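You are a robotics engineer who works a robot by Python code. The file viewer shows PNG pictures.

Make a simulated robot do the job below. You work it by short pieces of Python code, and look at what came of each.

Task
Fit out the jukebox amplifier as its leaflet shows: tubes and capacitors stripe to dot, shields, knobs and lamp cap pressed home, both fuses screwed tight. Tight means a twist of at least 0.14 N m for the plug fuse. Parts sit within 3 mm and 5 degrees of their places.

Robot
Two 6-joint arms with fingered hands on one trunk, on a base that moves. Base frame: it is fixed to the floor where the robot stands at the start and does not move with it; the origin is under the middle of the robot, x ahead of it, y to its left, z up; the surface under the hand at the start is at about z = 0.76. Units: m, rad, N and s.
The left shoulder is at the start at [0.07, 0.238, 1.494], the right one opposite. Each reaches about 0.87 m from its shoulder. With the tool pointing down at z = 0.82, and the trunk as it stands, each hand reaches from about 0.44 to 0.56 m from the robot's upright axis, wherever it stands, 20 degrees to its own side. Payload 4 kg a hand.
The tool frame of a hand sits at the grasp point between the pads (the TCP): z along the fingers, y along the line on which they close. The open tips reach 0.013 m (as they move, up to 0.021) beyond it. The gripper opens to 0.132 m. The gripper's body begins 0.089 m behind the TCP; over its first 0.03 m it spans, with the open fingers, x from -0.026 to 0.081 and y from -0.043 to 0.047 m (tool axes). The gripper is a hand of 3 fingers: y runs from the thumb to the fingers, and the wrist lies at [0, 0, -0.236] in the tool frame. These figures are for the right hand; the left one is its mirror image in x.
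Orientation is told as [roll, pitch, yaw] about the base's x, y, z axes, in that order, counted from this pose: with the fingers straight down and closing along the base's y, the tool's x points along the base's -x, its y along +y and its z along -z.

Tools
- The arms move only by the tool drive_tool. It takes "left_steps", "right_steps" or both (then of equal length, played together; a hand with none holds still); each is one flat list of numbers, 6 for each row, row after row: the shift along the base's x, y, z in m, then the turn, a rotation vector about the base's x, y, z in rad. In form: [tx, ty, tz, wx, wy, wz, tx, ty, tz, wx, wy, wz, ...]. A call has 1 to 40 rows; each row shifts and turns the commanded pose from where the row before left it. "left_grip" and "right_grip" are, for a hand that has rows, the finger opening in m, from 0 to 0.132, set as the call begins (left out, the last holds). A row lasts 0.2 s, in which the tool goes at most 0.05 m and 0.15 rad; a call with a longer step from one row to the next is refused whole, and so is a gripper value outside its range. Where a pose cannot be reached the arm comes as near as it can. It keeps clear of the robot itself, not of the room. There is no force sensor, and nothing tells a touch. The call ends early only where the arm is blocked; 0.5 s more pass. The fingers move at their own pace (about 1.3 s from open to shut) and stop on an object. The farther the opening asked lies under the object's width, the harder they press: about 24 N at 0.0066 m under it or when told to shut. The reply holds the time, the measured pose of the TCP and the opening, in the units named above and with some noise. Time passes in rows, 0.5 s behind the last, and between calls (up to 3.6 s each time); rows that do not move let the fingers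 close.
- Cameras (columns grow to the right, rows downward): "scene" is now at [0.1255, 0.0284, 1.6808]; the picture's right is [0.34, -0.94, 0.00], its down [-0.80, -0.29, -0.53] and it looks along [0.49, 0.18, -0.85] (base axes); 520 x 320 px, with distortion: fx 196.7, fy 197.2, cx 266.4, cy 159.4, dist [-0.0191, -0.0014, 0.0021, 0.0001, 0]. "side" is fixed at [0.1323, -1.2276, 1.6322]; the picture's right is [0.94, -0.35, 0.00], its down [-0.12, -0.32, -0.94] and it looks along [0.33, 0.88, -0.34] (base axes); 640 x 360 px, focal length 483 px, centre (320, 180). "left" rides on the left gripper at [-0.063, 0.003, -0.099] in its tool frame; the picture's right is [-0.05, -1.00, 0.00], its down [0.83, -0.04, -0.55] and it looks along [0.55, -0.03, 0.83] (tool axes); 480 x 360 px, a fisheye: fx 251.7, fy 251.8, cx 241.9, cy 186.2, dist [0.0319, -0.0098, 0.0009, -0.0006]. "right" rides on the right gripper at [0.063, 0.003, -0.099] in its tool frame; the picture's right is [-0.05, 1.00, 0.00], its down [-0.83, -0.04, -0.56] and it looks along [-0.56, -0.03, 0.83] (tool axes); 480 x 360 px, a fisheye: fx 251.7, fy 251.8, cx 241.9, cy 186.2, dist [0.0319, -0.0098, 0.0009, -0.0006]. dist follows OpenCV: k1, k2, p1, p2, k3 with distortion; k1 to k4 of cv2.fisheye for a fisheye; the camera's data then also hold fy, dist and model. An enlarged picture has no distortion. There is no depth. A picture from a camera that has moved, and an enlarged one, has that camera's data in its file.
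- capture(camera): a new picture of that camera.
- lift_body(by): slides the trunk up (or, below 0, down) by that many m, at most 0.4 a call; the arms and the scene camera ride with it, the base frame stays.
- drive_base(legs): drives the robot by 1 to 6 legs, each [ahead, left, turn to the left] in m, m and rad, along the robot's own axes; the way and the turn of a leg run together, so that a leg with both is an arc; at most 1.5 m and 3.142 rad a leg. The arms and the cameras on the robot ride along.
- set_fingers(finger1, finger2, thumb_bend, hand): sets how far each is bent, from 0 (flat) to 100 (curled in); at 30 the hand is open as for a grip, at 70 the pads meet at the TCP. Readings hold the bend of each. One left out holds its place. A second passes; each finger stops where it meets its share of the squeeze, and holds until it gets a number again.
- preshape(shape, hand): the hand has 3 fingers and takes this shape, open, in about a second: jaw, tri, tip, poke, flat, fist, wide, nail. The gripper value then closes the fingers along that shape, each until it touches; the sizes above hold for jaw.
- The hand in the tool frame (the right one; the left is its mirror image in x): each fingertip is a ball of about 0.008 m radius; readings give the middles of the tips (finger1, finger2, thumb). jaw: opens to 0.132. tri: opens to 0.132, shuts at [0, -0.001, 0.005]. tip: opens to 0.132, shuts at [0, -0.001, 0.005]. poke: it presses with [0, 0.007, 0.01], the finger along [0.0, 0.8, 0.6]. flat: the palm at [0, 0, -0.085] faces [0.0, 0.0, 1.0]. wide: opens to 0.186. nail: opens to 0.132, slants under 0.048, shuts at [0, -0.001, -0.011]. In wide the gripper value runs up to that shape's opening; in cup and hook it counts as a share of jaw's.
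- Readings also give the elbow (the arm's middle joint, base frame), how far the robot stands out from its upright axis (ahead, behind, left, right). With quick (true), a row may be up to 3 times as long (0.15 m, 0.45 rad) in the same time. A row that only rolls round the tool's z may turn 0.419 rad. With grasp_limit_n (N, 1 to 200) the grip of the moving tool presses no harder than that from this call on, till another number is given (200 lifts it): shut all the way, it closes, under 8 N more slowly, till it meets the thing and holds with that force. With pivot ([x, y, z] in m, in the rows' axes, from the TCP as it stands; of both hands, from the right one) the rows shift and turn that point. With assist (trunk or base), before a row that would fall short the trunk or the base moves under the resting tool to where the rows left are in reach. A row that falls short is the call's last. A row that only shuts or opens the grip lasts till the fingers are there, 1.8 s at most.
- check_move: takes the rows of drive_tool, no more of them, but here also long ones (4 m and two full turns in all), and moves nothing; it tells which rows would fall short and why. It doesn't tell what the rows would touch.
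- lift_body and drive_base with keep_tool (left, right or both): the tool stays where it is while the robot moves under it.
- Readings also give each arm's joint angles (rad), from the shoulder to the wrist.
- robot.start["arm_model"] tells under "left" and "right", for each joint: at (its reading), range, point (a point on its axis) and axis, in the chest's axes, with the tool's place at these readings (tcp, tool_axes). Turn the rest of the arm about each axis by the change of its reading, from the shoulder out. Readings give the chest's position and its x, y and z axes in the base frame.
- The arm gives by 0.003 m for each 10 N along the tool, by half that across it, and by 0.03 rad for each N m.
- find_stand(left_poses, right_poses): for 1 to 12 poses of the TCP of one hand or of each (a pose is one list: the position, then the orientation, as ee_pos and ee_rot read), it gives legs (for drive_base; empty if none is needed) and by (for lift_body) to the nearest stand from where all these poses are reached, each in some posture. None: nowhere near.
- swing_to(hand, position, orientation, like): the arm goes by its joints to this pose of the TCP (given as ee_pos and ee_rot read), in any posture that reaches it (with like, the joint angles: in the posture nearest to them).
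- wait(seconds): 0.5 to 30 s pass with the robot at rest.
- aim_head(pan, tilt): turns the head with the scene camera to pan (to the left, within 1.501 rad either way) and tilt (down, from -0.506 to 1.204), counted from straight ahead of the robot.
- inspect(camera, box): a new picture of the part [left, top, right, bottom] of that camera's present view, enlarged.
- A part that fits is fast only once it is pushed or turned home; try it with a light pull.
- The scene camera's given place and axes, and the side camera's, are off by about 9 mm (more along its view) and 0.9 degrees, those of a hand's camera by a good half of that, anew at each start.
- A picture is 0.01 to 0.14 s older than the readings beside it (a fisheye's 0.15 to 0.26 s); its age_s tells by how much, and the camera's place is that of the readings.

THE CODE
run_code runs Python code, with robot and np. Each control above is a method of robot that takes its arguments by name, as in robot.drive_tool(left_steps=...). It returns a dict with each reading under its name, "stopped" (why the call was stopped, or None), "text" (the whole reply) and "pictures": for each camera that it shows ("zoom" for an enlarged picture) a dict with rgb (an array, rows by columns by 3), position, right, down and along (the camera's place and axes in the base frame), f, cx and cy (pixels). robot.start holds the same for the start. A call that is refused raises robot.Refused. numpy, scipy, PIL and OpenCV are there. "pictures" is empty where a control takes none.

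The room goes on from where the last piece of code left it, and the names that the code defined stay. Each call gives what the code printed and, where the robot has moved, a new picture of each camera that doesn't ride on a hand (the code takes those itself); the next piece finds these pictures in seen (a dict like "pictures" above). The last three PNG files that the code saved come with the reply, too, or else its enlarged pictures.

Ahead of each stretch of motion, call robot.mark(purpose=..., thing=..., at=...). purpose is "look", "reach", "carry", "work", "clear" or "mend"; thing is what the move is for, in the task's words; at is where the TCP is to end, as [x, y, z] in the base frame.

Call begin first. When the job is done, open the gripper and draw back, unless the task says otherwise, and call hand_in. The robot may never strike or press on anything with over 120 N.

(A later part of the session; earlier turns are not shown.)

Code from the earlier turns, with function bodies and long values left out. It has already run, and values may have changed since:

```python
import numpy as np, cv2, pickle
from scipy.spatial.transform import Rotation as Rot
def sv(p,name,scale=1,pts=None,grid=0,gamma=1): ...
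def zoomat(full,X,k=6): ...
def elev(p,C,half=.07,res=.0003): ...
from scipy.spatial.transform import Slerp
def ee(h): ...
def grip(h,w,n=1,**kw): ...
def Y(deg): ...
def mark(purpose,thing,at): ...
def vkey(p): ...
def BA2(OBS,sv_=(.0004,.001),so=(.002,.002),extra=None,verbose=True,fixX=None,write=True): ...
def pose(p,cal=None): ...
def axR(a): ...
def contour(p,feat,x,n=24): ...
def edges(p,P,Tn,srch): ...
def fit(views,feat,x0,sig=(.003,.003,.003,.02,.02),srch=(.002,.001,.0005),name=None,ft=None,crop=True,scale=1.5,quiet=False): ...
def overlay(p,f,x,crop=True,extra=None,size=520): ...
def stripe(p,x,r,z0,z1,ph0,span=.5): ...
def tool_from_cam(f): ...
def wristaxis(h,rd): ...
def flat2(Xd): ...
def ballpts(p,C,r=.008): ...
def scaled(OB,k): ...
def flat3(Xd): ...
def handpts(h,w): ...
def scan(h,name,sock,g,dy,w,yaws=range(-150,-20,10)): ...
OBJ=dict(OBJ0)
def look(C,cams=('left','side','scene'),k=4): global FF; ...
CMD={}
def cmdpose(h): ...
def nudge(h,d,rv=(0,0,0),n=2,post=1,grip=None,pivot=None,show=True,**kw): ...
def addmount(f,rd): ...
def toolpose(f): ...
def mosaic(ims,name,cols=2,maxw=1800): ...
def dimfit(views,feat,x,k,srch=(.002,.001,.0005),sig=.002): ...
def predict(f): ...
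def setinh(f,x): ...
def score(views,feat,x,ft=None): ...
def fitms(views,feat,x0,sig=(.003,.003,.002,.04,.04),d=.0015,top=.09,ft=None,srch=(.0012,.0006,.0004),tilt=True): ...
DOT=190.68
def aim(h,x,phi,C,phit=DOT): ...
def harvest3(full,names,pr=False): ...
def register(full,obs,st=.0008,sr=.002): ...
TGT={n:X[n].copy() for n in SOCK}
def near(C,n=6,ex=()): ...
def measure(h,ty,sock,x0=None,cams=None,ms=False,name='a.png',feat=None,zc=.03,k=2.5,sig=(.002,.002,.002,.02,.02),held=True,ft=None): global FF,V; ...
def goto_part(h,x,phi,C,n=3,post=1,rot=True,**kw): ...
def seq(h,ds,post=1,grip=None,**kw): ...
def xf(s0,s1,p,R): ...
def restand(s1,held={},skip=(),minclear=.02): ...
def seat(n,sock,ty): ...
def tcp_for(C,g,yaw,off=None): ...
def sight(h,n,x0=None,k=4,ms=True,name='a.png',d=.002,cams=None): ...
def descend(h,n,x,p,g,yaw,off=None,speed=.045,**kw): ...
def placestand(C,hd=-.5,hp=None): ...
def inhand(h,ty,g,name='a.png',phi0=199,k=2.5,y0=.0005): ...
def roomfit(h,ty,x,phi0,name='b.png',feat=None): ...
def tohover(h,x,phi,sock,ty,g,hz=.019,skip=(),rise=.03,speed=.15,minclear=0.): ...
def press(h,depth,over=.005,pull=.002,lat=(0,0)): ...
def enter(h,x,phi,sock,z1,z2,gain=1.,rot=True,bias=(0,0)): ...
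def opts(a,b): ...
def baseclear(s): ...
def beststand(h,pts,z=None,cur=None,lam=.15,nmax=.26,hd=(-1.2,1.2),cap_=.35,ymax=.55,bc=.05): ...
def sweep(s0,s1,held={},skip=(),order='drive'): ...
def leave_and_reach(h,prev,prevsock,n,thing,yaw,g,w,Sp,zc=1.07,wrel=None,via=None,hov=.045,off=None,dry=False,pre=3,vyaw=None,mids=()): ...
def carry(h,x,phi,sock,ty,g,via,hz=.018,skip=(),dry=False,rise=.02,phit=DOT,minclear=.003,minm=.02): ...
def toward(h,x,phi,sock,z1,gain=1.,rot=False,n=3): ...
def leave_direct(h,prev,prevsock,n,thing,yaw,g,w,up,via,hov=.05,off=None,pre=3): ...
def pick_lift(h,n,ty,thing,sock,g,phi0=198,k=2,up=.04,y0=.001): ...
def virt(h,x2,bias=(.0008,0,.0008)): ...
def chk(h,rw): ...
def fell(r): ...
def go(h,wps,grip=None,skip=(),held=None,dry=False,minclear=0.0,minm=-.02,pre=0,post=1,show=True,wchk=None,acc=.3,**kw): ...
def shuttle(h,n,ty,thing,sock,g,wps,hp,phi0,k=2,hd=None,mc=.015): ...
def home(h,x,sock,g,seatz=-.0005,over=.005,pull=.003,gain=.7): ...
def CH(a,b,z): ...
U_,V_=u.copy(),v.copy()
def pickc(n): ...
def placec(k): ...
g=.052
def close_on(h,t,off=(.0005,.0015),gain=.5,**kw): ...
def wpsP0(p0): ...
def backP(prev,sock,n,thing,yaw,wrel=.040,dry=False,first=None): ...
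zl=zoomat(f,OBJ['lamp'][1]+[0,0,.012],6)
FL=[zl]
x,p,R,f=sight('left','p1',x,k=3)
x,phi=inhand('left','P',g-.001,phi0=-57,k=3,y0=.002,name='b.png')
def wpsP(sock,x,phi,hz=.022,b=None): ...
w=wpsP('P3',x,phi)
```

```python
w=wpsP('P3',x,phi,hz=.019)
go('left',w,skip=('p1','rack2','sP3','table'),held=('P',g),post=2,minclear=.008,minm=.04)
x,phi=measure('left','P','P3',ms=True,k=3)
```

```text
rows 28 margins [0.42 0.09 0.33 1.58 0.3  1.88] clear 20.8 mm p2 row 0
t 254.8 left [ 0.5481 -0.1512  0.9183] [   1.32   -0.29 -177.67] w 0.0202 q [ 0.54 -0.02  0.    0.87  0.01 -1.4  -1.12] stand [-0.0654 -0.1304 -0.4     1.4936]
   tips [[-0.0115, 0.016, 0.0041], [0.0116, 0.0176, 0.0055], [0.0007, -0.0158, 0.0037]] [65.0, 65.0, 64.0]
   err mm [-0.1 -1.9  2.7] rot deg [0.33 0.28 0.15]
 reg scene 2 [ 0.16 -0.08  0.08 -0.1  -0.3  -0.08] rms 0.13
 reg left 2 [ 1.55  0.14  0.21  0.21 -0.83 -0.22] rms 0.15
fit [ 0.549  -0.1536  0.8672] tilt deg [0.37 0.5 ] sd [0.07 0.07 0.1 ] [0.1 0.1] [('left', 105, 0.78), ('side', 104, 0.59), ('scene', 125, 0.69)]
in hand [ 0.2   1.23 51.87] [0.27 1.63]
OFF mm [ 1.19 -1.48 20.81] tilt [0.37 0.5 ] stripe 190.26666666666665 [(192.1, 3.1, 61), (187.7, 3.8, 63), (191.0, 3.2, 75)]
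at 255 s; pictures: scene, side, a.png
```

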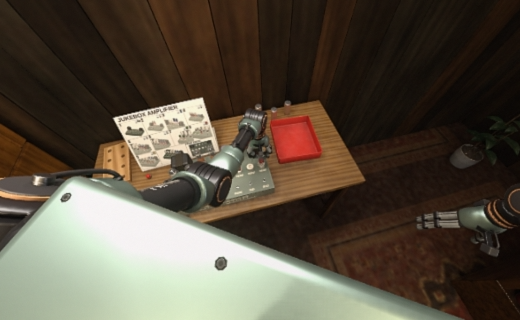

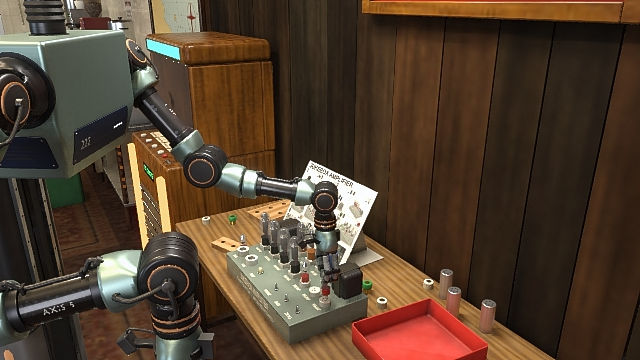

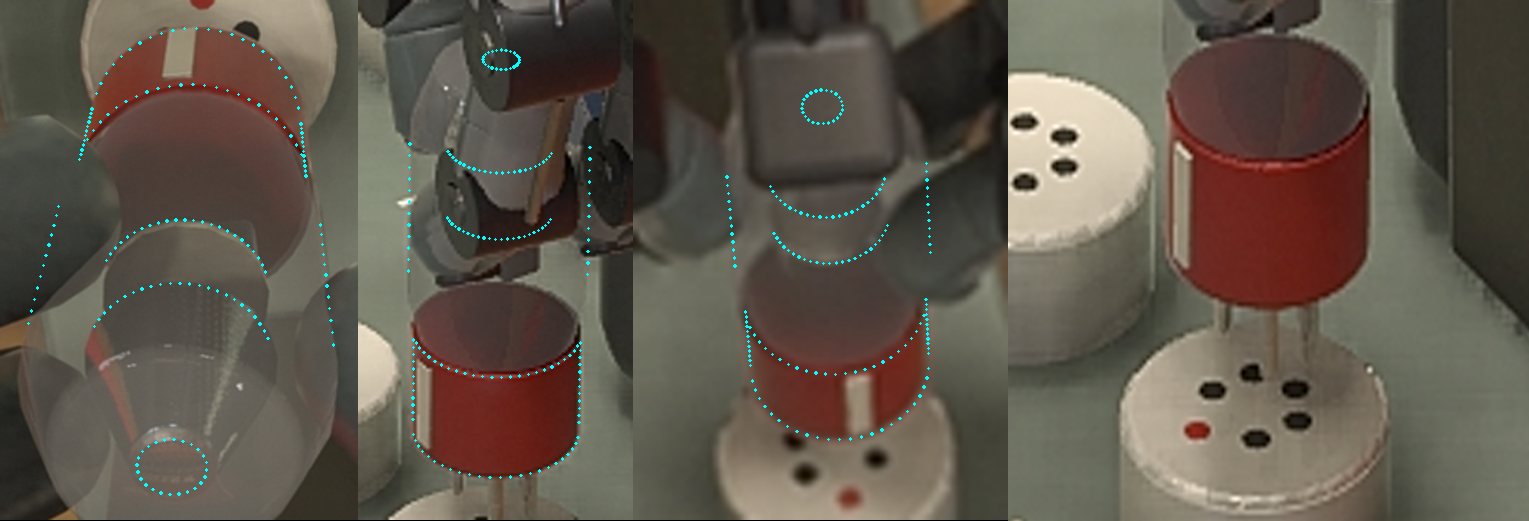

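```python
enter('left',x,None,'P3',.018,.0155,gain=.6,rot=False)
x,phi=measure('left','P','P3',x0=np.r_[TGT['P3']+[0,0,.0145],x[3:]],ms=True,k=3)
```

```text
t 255.9 left [ 0.5468 -0.15    0.9123] [   1.32   -0.29 -177.67] w 0.0197 q [ 0.54 -0.02  0.    0.85  0.01 -1.38 -1.12] stand [-0.0654 -0.1304 -0.4     1.4936]
   tips [[-0.0115, 0.016, 0.0041], [0.012, 0.0171, 0.0036], [0.0007, -0.0158, 0.0037]] [65.0, 65.0, 64.0]
   moved mm [-1.3  1.2 -6. ] err [-0.7 -1.6  2. ] rot [0.33 0.28 0.15]
 reg scene 2 [ 0.14 -0.07  0.07 -0.08 -0.25 -0.07] rms 0.13
 reg left 2 [-0.26 -1.14 -0.39 -0.82  0.36 -0.08] rms 0.11
fit [ 0.5475 -0.1517  0.86  ] tilt deg [0.25 0.26] sd [0.08 0.07 0.09] [0.11 0.12] [('left', 95, 0.69), ('side', 108, 0.61), ('scene', 115, 0.7)]
in hand [ 0.34  1.2  51.32] [-0.13  1.56]
OFF mm [-0.31  0.39 13.59] tilt [0.25 0.26] stripe 191.1 [(192.0, 3.1, 58), (190.0, 3.4, 65), (191.3, 3.3, 72)]
at 256 s; pictures: scene, side, a.png
```

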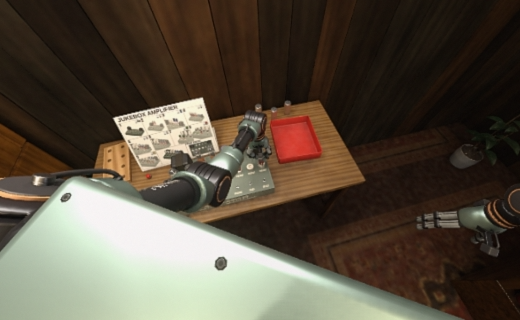

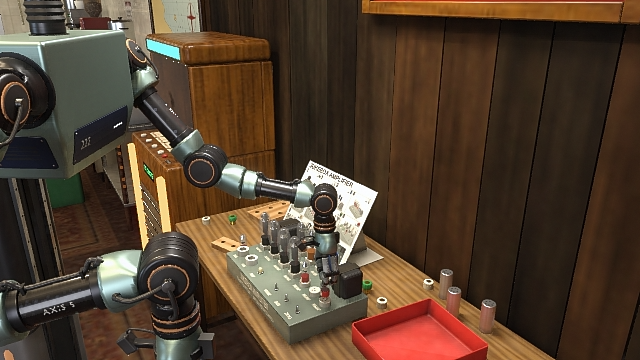

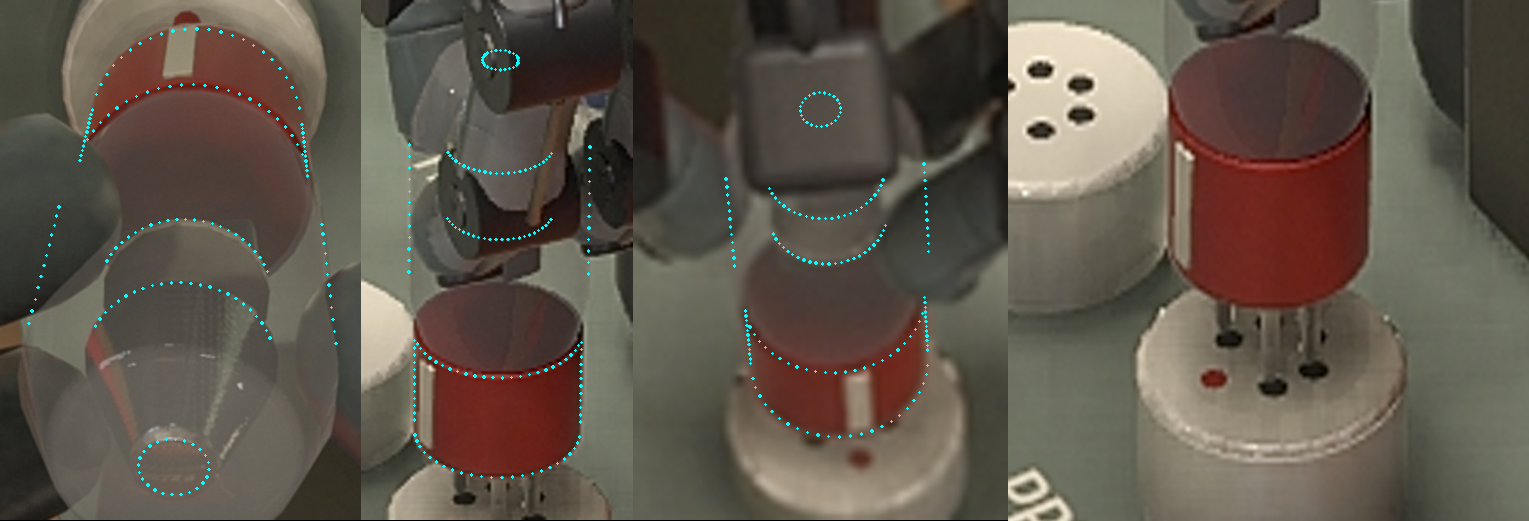

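```python
def home2(h,x,zseat,lat=(0,0),over=.006,pull=.001,step=.0028):
    zs=ee(h)[0][2]-(x[2]-zseat);d=CMD[h][0][2]-(zs-over);n=max(2,int(np.ceil((d-.003)/step)))
    print('seat hand z',round(zs,4))
    return seq(h,[((lat[0],lat[1],-.003),2),((0,0,-(d-.003)),n),((0,0,0),2),((0,0,over+pull),2)])
mark('work','second preamp tube',TGT['P3']+[0,0,.051])
home2('left',x,TGT['P3'][2]-.0005,lat=.5*(TGT['P3'][:2]-x[:2]))
x,phi=measure('left','P','P3',x0=np.r_[TGT['P3']+[0,0,.0],0,0],ms=True,k=3)
```

```text
seat hand z 0.8982
t 259.0 left [ 0.5462 -0.1482  0.8994] [   1.43   -0.4  -177.9 ] w 0.0188 q [ 0.55 -0.01  0.    0.79  0.01 -1.34 -1.13] stand [-0.0654 -0.1305 -0.4     1.4935]
   tips [[-0.0119, 0.0162, 0.0049], [0.0121, 0.016, 0.004], [-0.0001, -0.0167, 0.003]] [66.0, 65.0, 65.0]
   moved mm [ -0.6   1.8 -12.9] err [-1.4  0.4  0.2] rot [ 0.21  0.39 -0.08]
 reg scene 2 [ 0.13 -0.06  0.07 -0.07 -0.23 -0.06] rms 0.13
 reg left 2 [-0.49  0.9   0.06  0.58  0.37  0.35] rms 0.11
fit [ 0.5475 -0.1521  0.8478] tilt deg [-1.43 -0.28] sd [0.06 0.06 0.09] [0.09 0.09] [('left', 115, 0.83), ('side', 114, 0.74), ('scene', 111, 0.69)]
in hand [ 0.82  2.36 52.11] [-0.59 -0.1 ]
OFF mm [-0.23  0.04  1.4 ] tilt [-1.43 -0.28] stripe 191.0666666666667 [(192.9, 3.1, 52), (189.2, 3.2, 37), (191.1, 3.1, 68)]
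at 259 s; pictures: scene, side, a.png
```

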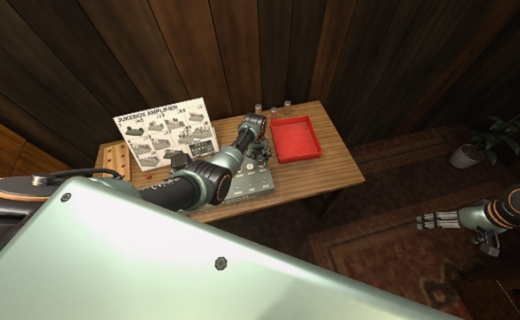

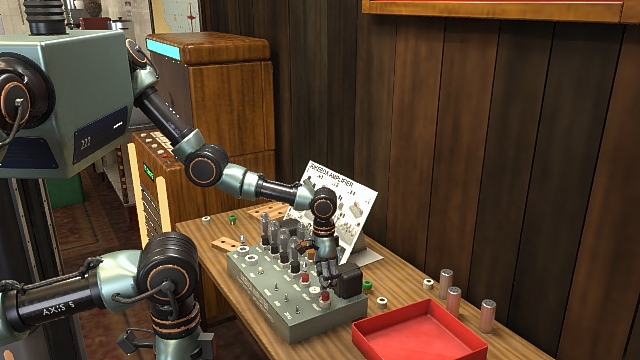

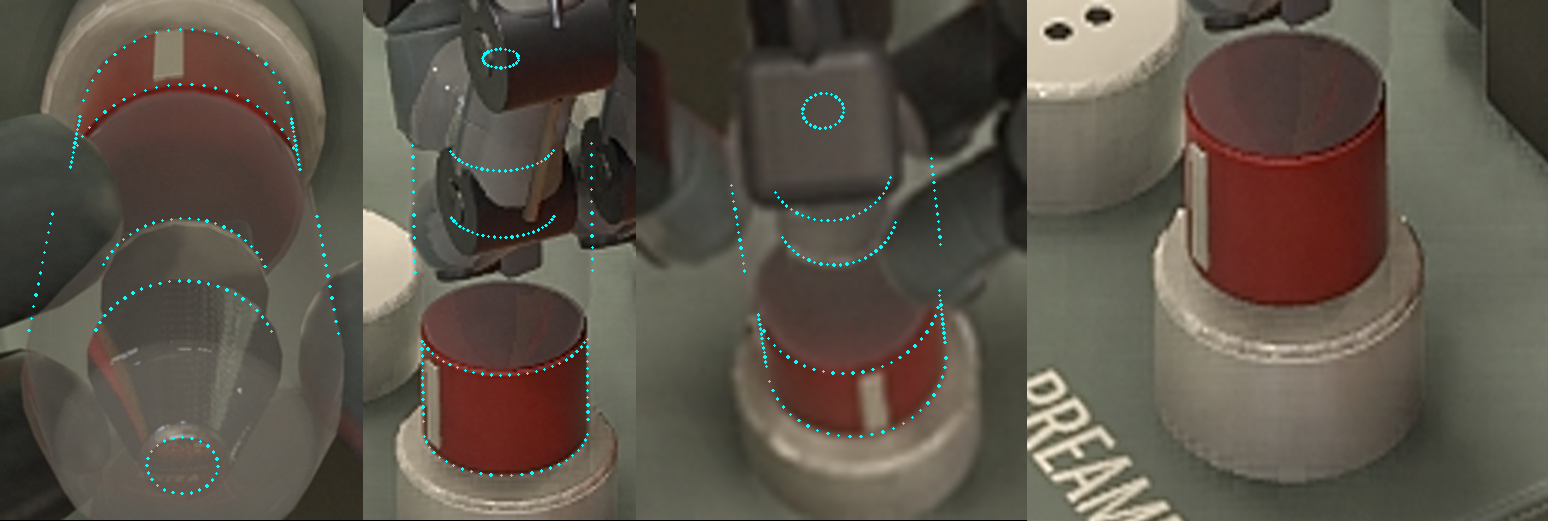

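```python
mark('mend','second preamp tube',TGT['P3']+[0,0,.051])
seq('left',[((.0003,-.0008,-.008),3),((0,0,0),2)])
x,phi=measure('left','P','P3',x0=np.r_[TGT['P3']+[0,0,.0],0,0],ms=True,k=3);print(CMD['left'][0],ee('left')[0])
```

```text
t 260.3 left [ 0.547  -0.1508  0.8953] [   1.26   -0.17 -177.62] w 0.0192 q [ 0.58 -0.02  0.    0.74  0.01 -1.31 -1.12] stand [-0.0654 -0.1304 -0.4     1.4931]
   tips [[-0.0124, 0.0161, 0.0042], [0.0121, 0.016, 0.004], [-0.0003, -0.016, 0.0032]] [66.0, 65.0, 65.0]
   moved mm [ 0.8 -2.6 -4.1] err [-0.9 -1.4  4.1] rot [0.39 0.17 0.2 ]
 reg scene 2 [ 0.15 -0.06  0.08 -0.07 -0.28 -0.06] rms 0.12
 reg left 2 [ 1.55  0.03  0.17  0.08 -0.7  -0.23] rms 0.21
fit [ 0.5476 -0.1523  0.846 ] tilt deg [0.21 0.65] sd [0.06 0.06 0.09] [0.09 0.09] [('left', 120, 0.78), ('side', 109, 0.69), ('scene', 129, 0.6)]
in hand [ 0.15  0.95 51.85] [0.49 1.45]
OFF mm [-0.21 -0.25 -0.44] tilt [0.21 0.65] stripe 192.13333333333335 [(193.9, 3.1, 58), (190.7, 3.6, 51), (191.8, 3.2, 67)]
[ 0.5479 -0.1494  0.8912] [ 0.547  -0.1508  0.8953]
at 260 s; pictures: scene, side, a.png
```

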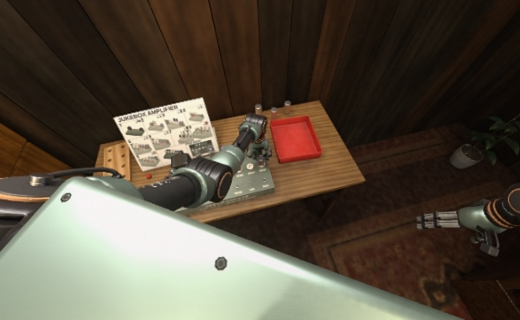

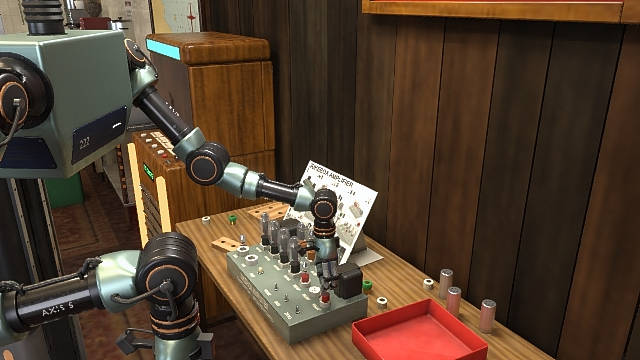

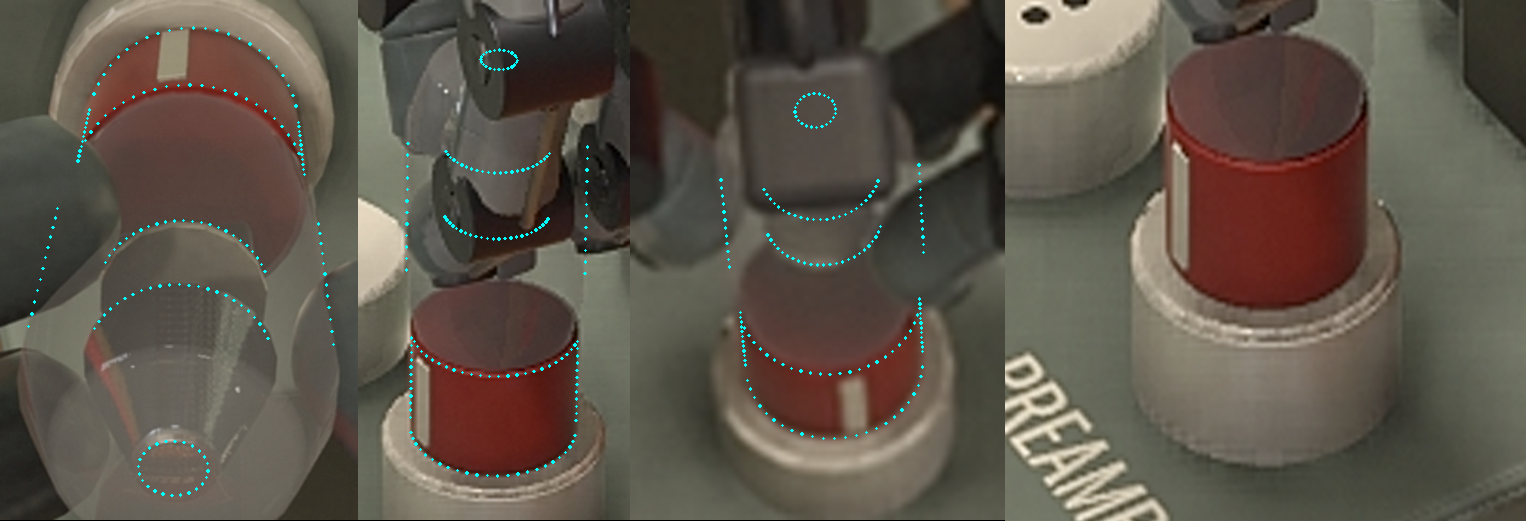

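```python
seq('left',[((0,0.0003,.006),3),((0,0,0),1)])
x,phi=measure('left','P','P3',x0=np.r_[TGT['P3']+[0,0,.0],0,0],ms=True,k=3);print(CMD['left'][0],ee('left')[0])
```

```text
t 261.4 left [ 0.5471 -0.1484  0.8966] [   1.09   -0.4  -177.67] w 0.0191 q [ 0.56 -0.02  0.    0.77  0.01 -1.33 -1.12] stand [-0.0653 -0.1305 -0.4     1.4943]
   tips [[-0.0124, 0.0161, 0.0042], [0.0121, 0.016, 0.004], [-0.0003, -0.0168, 0.0028]] [66.0, 65.0, 65.0]
   moved mm [0.1 2.4 1.3] err [-0.8  0.7 -0.6] rot [0.56 0.41 0.14]
 reg scene 2 [ 0.13 -0.1   0.07 -0.13 -0.23 -0.09] rms 0.13
 reg left 2 [ 0.48 -0.12  0.05 -0.09 -0.37 -0.18] rms 0.11
fit [ 0.5477 -0.152   0.8459] tilt deg [-0.48  0.27] sd [0.06 0.06 0.08] [0.09 0.09] [('left', 125, 0.83), ('side', 110, 0.72), ('scene', 113, 0.65)]
in hand [ 0.49  1.54 52.1 ] [-0.01  0.77]
OFF mm [-0.08  0.07 -0.55] tilt [-0.48  0.27] stripe 192.03333333333333 [(193.5, 3.2, 55), (190.1, 3.9, 48), (192.5, 3.1, 66)]
[ 0.5479 -0.1491  0.8972] [ 0.5471 -0.1484  0.8966]
at 261 s; pictures: scene, side, a.png
```

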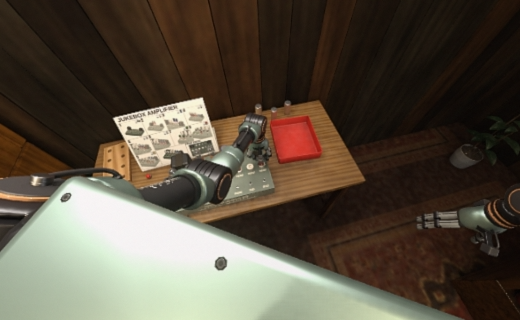

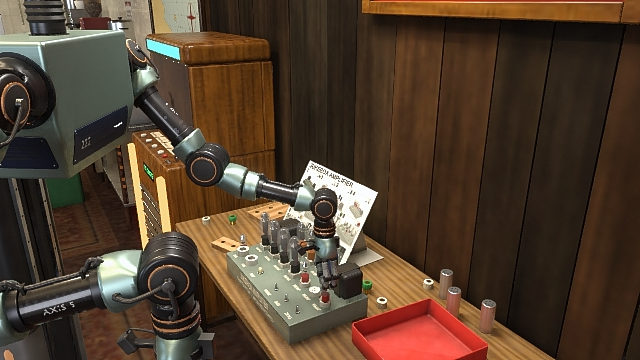

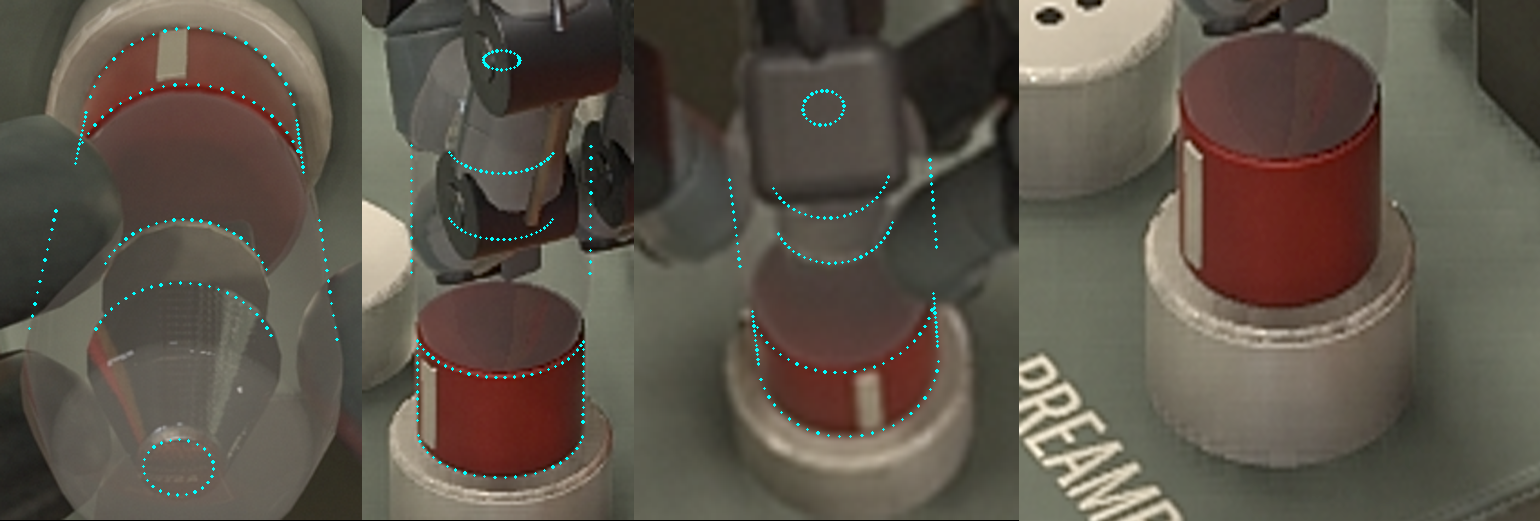

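```python
mark('work','second preamp tube',TGT['P3']+[0,0,.051])
seq('left',[((0,0,.0012),1),((0,0,0),1)])
x,phi=measure('left','P','P3',x0=np.r_[TGT['P3']+[0,0,.0],0,0],ms=True,k=3);print(CMD['left'][0],ee('left')[0])
```

```text
t 262.1 left [ 0.5471 -0.1485  0.8967] [   1.26   -0.4  -177.73] w 0.0191 q [ 0.56 -0.02  0.    0.77  0.01 -1.32 -1.12] stand [-0.0654 -0.1304 -0.4     1.4943]
   tips [[-0.0124, 0.0161, 0.0042], [0.0121, 0.016, 0.004], [-0.0003, -0.0168, 0.0028]] [66.0, 65.0, 65.0]
   moved mm [ 0.  -0.1  0.1] err [-0.8  0.6 -1.7] rot [0.38 0.4  0.09]
 reg scene 2 [ 0.13 -0.05  0.07 -0.06 -0.23 -0.05] rms 0.11
 reg left 2 [ 0.59 -0.15  0.06 -0.11 -0.44 -0.21] rms 0.09
fit [ 0.5477 -0.1521  0.846 ] tilt deg [-0.33  0.31] sd [0.06 0.06 0.08] [0.09 0.09] [('left', 120, 0.78), ('side', 112, 0.74), ('scene', 120, 0.67)]
in hand [ 0.41  1.39 52.08] [0.05 0.94]
OFF mm [-0.11  0.02 -0.4 ] tilt [-0.33  0.31] stripe 192.0666666666667 [(193.5, 3.1, 57), (190.0, 4.0, 50), (192.7, 3.1, 68)]
[ 0.5479 -0.1491  0.8984] [ 0.5471 -0.1485  0.8967]
at 262 s; pictures: scene, side, a.png
```

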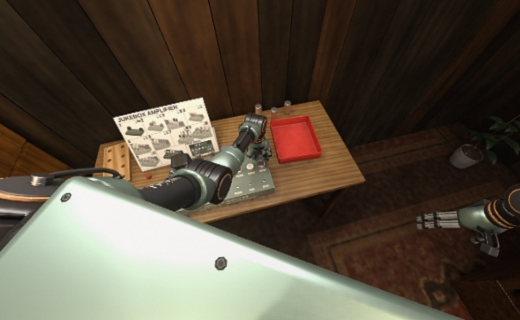

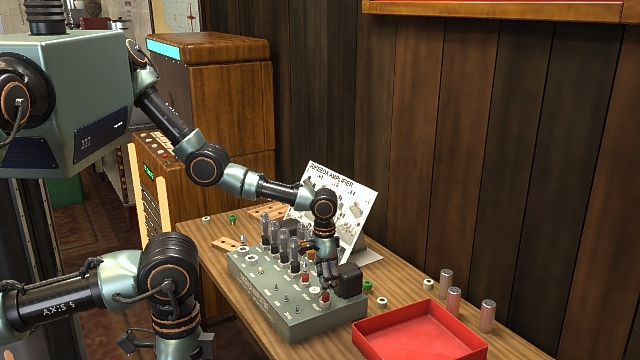

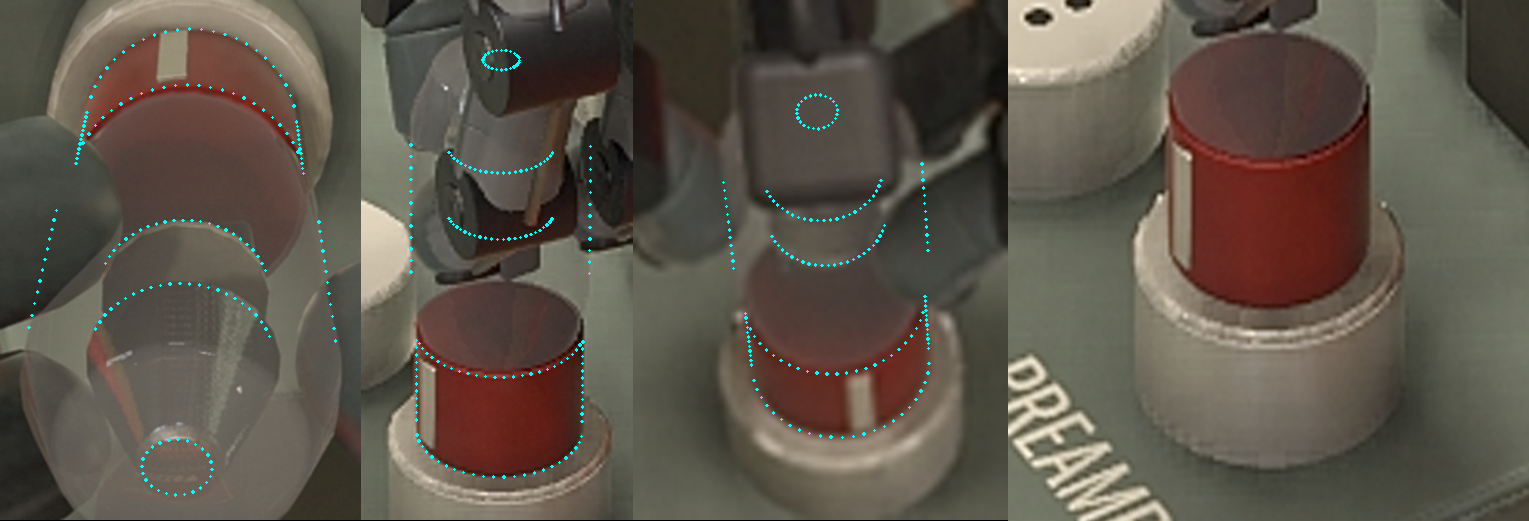

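```python
seat('p1','P3','P')
backP('second preamp tube','P3','p2','third preamp tube',-120,dry=True,first=CH(-95,-110,.96))
backP('second preamp tube','P3','p2','third preamp tube',-120,first=CH(-95,-110,.96))
x,p,R,f=sight('left','p2',k=4)
```

```text
rows 21 margins [0.51 0.13 0.23 1.78 0.29 1.88] clear 21.3 mm p2 row 21
rows 21 margins [0.51 0.13 0.23 1.78 0.29 1.88] clear 21.3 mm p2 row 21
t 268.3 left [0.4144 0.3301 0.8721] [  -0.06   -0.23 -119.98] w 0.0398 q [-0.33  0.89  0.    1.13  1.07 -1.   -0.53] stand [-0.0654 -0.1304 -0.4     1.4938]
   tips [[-0.0114, 0.0274, 0.0052], [0.0118, 0.0285, 0.0052], [0.0007, -0.0287, 0.0042]] [58.0, 58.0, 58.0]
   err mm [-0.2  1.7  0.6] rot deg [-0.17  0.16  0.02]
fit [0.415  0.3259 0.7795] tilt deg [ 0.03 -0.  ] sd [0.05 0.06 0.17] [0.05 0.05] [('left', 134, 0.88)]
part in tool [-1.28  3.92 91.8 ] tool [0.4126 0.3294 0.8713] cmd [0.4146 0.3284 0.8715] [(-49.8, 4.1, 37)]
at 268 s; pictures: scene, side, a.png
```

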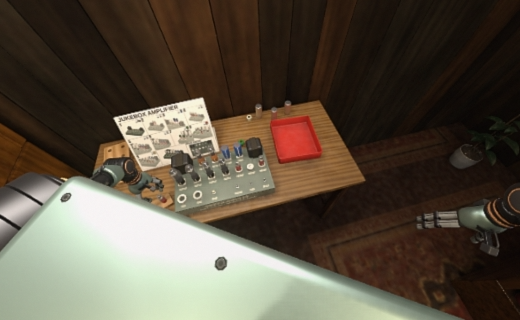

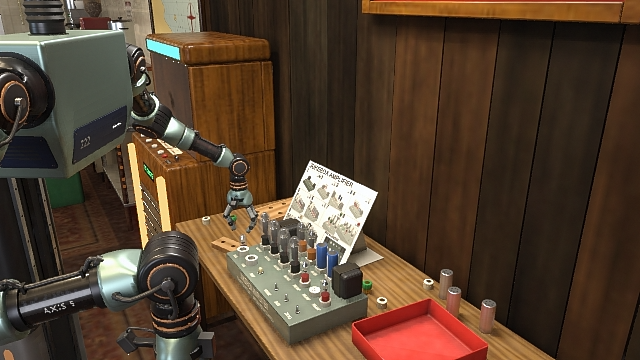

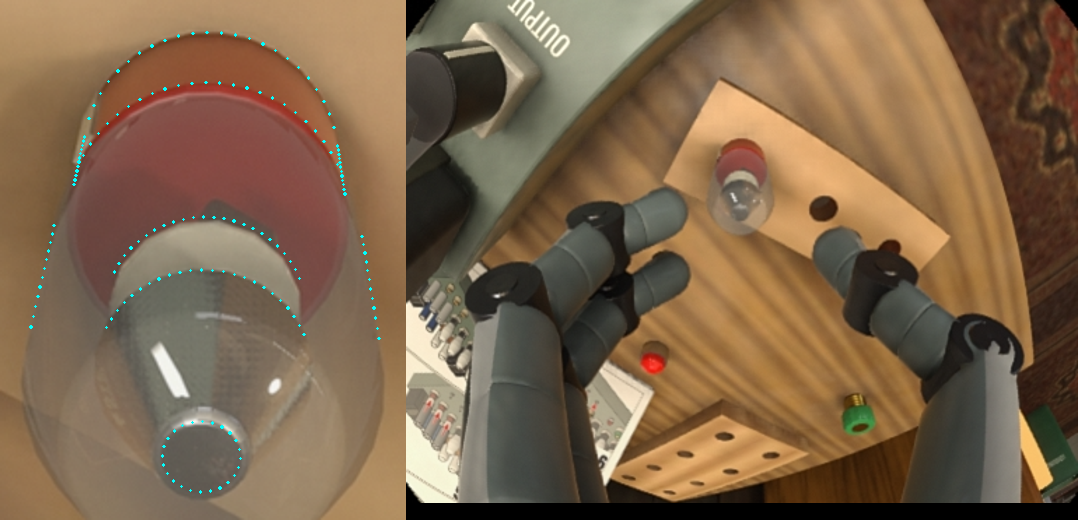

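```python
FL.append(zoomat(f,OBJ['lamp'][1]+[0,0,.012],6))
descend('left','p2',x,(2*p+CMD['left'][0])/3,g,-120,off=(.0004,.002))
x,p,R,f=sight('left','p2',x,k=3)
```

```text
rows 6 margins [0.84 0.48 0.43 1.82 0.67 2.35] clear 26.9 mm chassis row 6
t 270.3 left [0.4143 0.3269 0.8325] [  -0.06   -0.23 -119.98] w 0.0398 q [-0.18  0.77  0.    0.92  0.99 -0.97 -0.66] stand [-0.0654 -0.1304 -0.4     1.4938]
   tips [[-0.0114, 0.0274, 0.0052], [0.0118, 0.0285, 0.0052], [0.0007, -0.0287, 0.0042]] [58.0, 58.0, 58.0]
   err mm [-0.1  0.9  0.9] rot deg [-0.17  0.16  0.02]
fit [0.4158 0.3275 0.78  ] tilt deg [-0.07  0.05] sd [0.06 0.08 0.17] [0.05 0.05] [('left', 105, 0.72)]
part in tool [ 0.37  1.16 53.83] tool [0.4148 0.3278 0.8338] cmd [0.4144 0.326  0.8316] [(-48.3, 4.6, 27)]
at 270 s; pictures: scene, side, a.png
```

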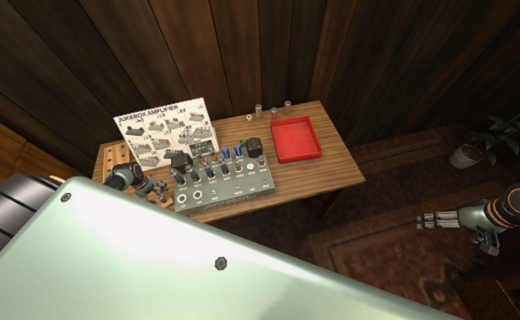

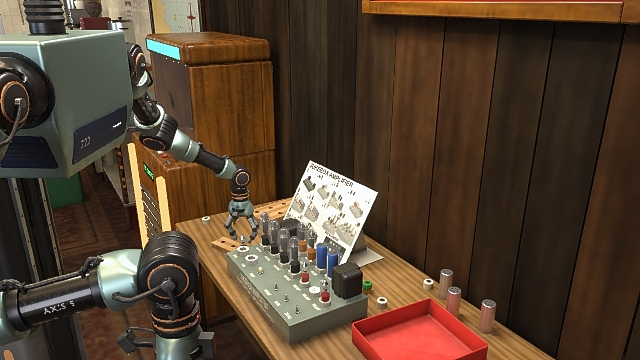

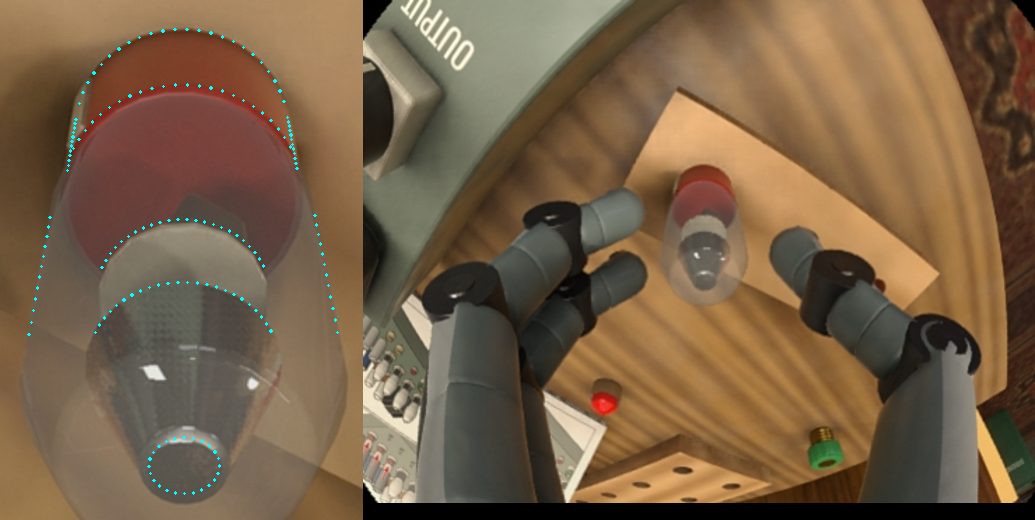

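```python
grip('left',0.0)
mark('carry','third preamp tube',TGT['P2']+[0,0,g])
x,phi=inhand('left','P',g-.001,phi0=-57,k=3,y0=.001,name='b.png')
w=wpsP('P2',x,-56.5,hz=.019,b=-100);go('left',w,skip=('p2','rack2','sP2','table'),held=('P',g),dry=True);print(np.degrees(np.arctan2(w[3][1][1,0],w[3][1][0,0]))-180)
```

```text
t 271.6 left [0.4143 0.3271 0.8327] [  -0.06   -0.23 -119.98] w 0.0177 q [-0.18  0.77  0.    0.92  0.99 -0.97 -0.66] stand [-0.0654 -0.1304 -0.4     1.4938]
   tips [[-0.0117, 0.0169, 0.0051], [0.012, 0.0173, 0.0057], [-0.0003, -0.0198, 0.0053]] [65.0, 65.0, 64.0]
fit [0.4156 0.327  0.781 ] tilt deg [0.36 0.01] sd [0.08 0.12 0.43] [0.15 0.11] [('left', 127, 0.76)]
fit [0.4156 0.327  0.781 ] tilt deg [ 0.35 -0.03] sd [0.08 0.12 0.42] [0.15 0.11] [('left', 127, 0.78)]
in hand [-0.23  1.46 53.06] [-0.48 -0.01]
stripe (-55.2, 3.8, 28)
rows 28 margins [0.51 0.17 0.43 1.73 0.28 0.88] clear 21.4 mm iP3 row 28
-232.8203982657181
at 272 s; pictures: scene, side, b.png
```

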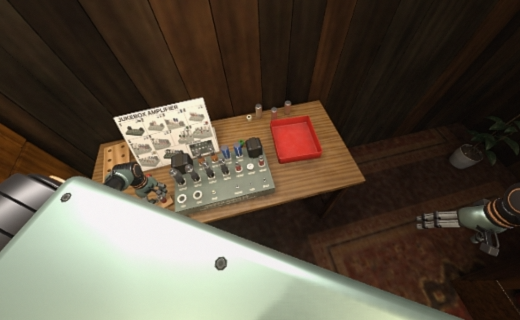

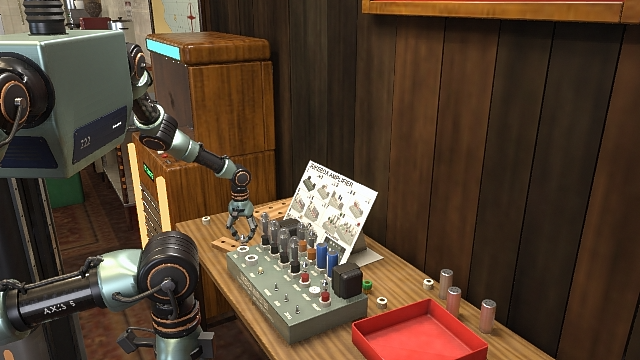

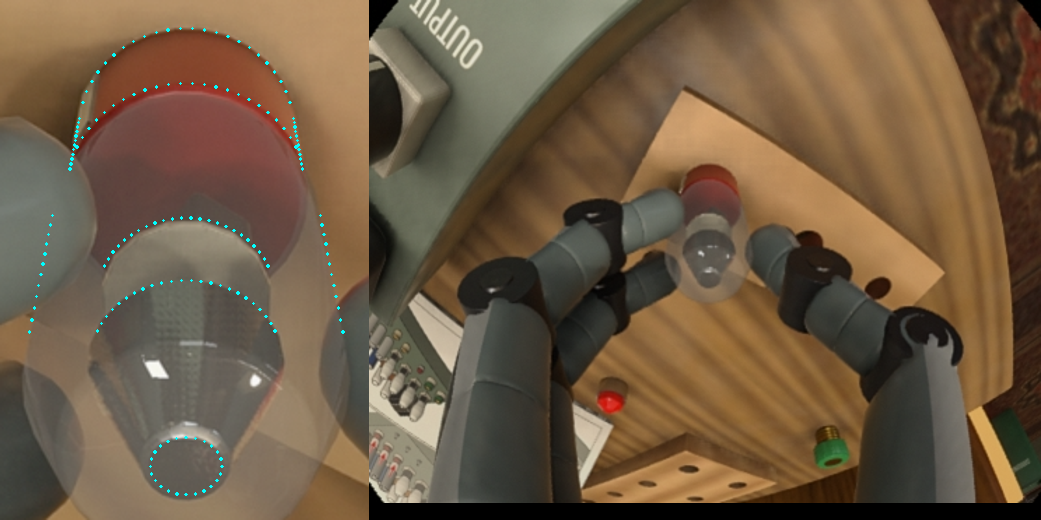

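```python
x,phi=inhand('left','P',g,phi0=-57,k=3,y0=.001,name='b.png')
w=wpsP('P2',x,-56.5,hz=.018,b=-100)
go('left',w,skip=('p2','rack2','sP2','table'),held=('P',g),post=2,minclear=.008,minm=.04)
x,phi=measure('left','P','P2',ms=True,k=3)
```

```text
fit [0.4156 0.3271 0.781 ] tilt deg [0.37 0.03] sd [0.08 0.13 0.44] [0.15 0.12] [('left', 126, 0.71)]
fit [0.4156 0.3271 0.7809] tilt deg [0.35 0.07] sd [0.08 0.12 0.42] [0.15 0.12] [('left', 129, 0.72)]
in hand [-0.21  1.39 53.15] [-0.44  0.08]
stripe (-54.1, 3.7, 15)
rows 28 margins [0.51 0.17 0.43 1.73 0.28 0.88] clear 21.2 mm iP3 row 28
t 277.8 left [ 0.5388 -0.0957  0.9163] [ -0.23  -0.63 127.25] w 0.017 q [ 0.42  0.06  0.    1.05  0.05 -1.48 -2.12] stand [-0.0654 -0.1304 -0.4     1.4937]
   tips [[-0.012, 0.0164, 0.005], [0.0116, 0.0156, 0.0046], [-0.0001, -0.0164, 0.0039]] [66.0, 65.0, 65.0]
   err mm [ 0.1 -0.2 -1.3] rot deg [ 0.57 -0.16  0.07]
no landmarks scene
no landmarks left
fit [ 0.5371 -0.0968  0.8647] tilt deg [ 0.09 -0.83] sd [0.07 0.06 0.06] [0.09 0.11] [('left', 112, 0.77), ('side', 136, 0.54), ('scene', 122, 0.49)]
in hand [ 0.94  1.06 52.56] [-0.95  0.53]
OFF mm [-0.   -0.66 18.27] tilt [ 0.09 -0.83] stripe 186.6 [(193.0, 4.5, 38), (183.0, 5.0, 54), (180.2, 2.9, 58)]
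at 278 s; pictures: scene, side, b.png, a.png
```

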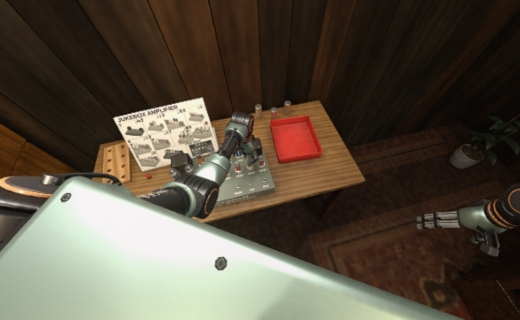

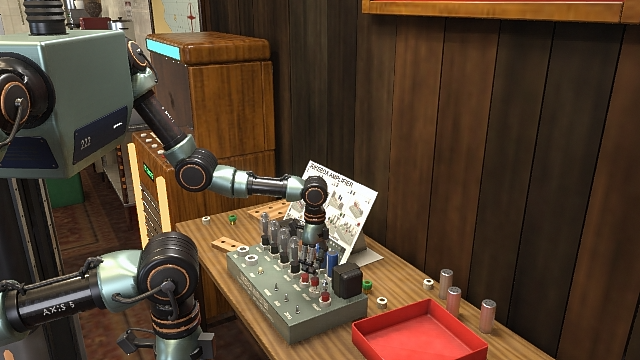

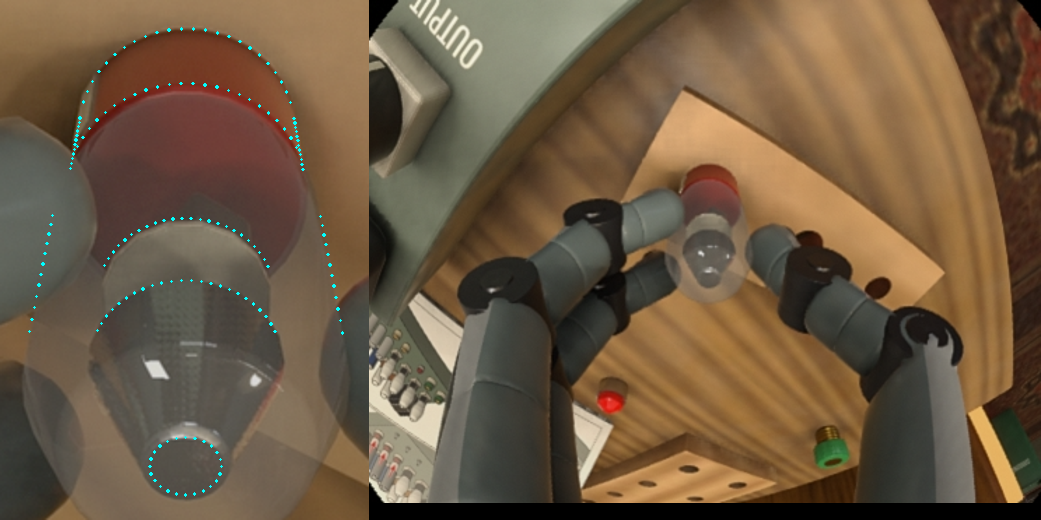

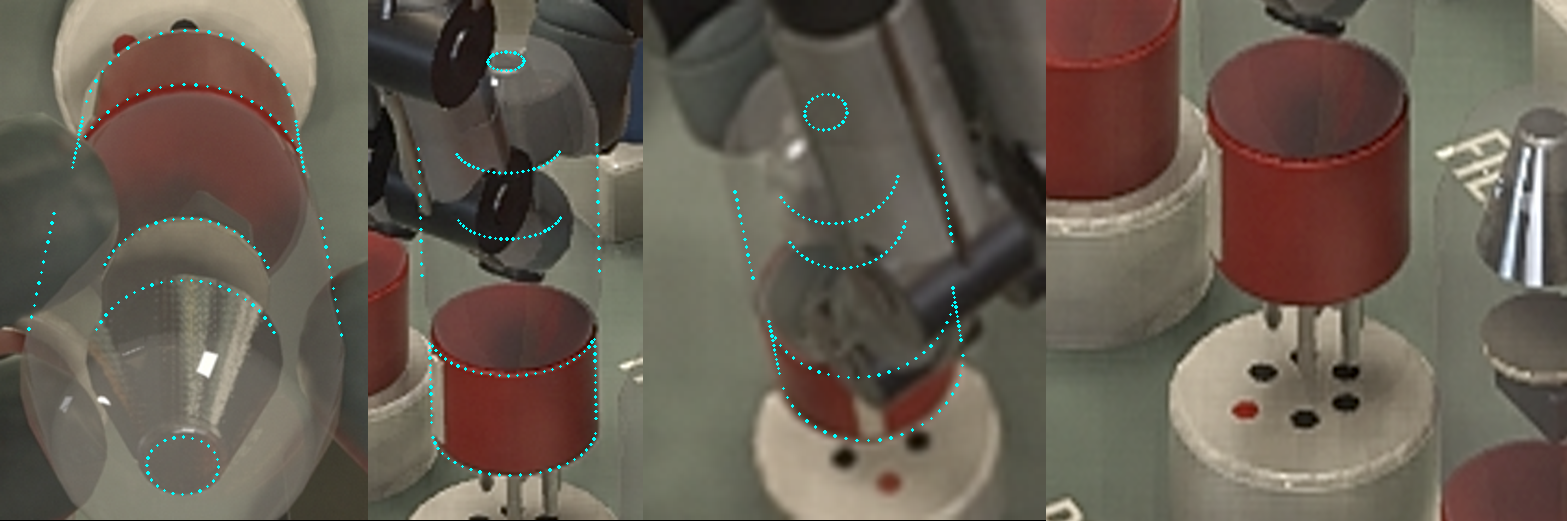

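```python
xx=x.copy();xx[3:]*=.5
enter('left',xx,183.8,'P2',.0165,.0145,gain=.7,rot=True)
x,phi=measure('left','P','P2',x0=np.r_[TGT['P2']+[0,0,.0145],0,0],ms=True,k=3)
```

```text
t 278.7 left [ 0.5384 -0.094   0.9137] [  0.57  -0.86 133.9 ] w 0.017 q [ 0.43  0.07  0.    1.03  0.06 -1.48 -2.  ] stand [-0.0654 -0.1304 -0.4     1.4936]
   tips [[-0.012, 0.0164, 0.005], [0.0116, 0.0156, 0.0046], [-0.0001, -0.0164, 0.0039]] [66.0, 65.0, 65.0]
   moved mm [-0.4  1.7 -2.6] err [-0.5  0.8 -0.1] rot [ 0.29  0.24 -0.16]
no landmarks scene
no landmarks left
fit [ 0.5378 -0.096   0.862 ] tilt deg [-0.99 -1.86] sd [0.07 0.07 0.08] [0.11 0.11] [('left', 105, 0.78), ('side', 111, 0.57), ('scene', 124, 0.39)]
in hand [ 2.42  0.47 52.61] [-2.91  1.17]
OFF mm [ 0.63  0.13 15.55] tilt [-0.99 -1.86] stripe 188.8 [(203.9, 3.4, 25), (188.8, 3.7, 45), (188.8, 3.0, 64)]
at 279 s; pictures: scene, side, a.png
```

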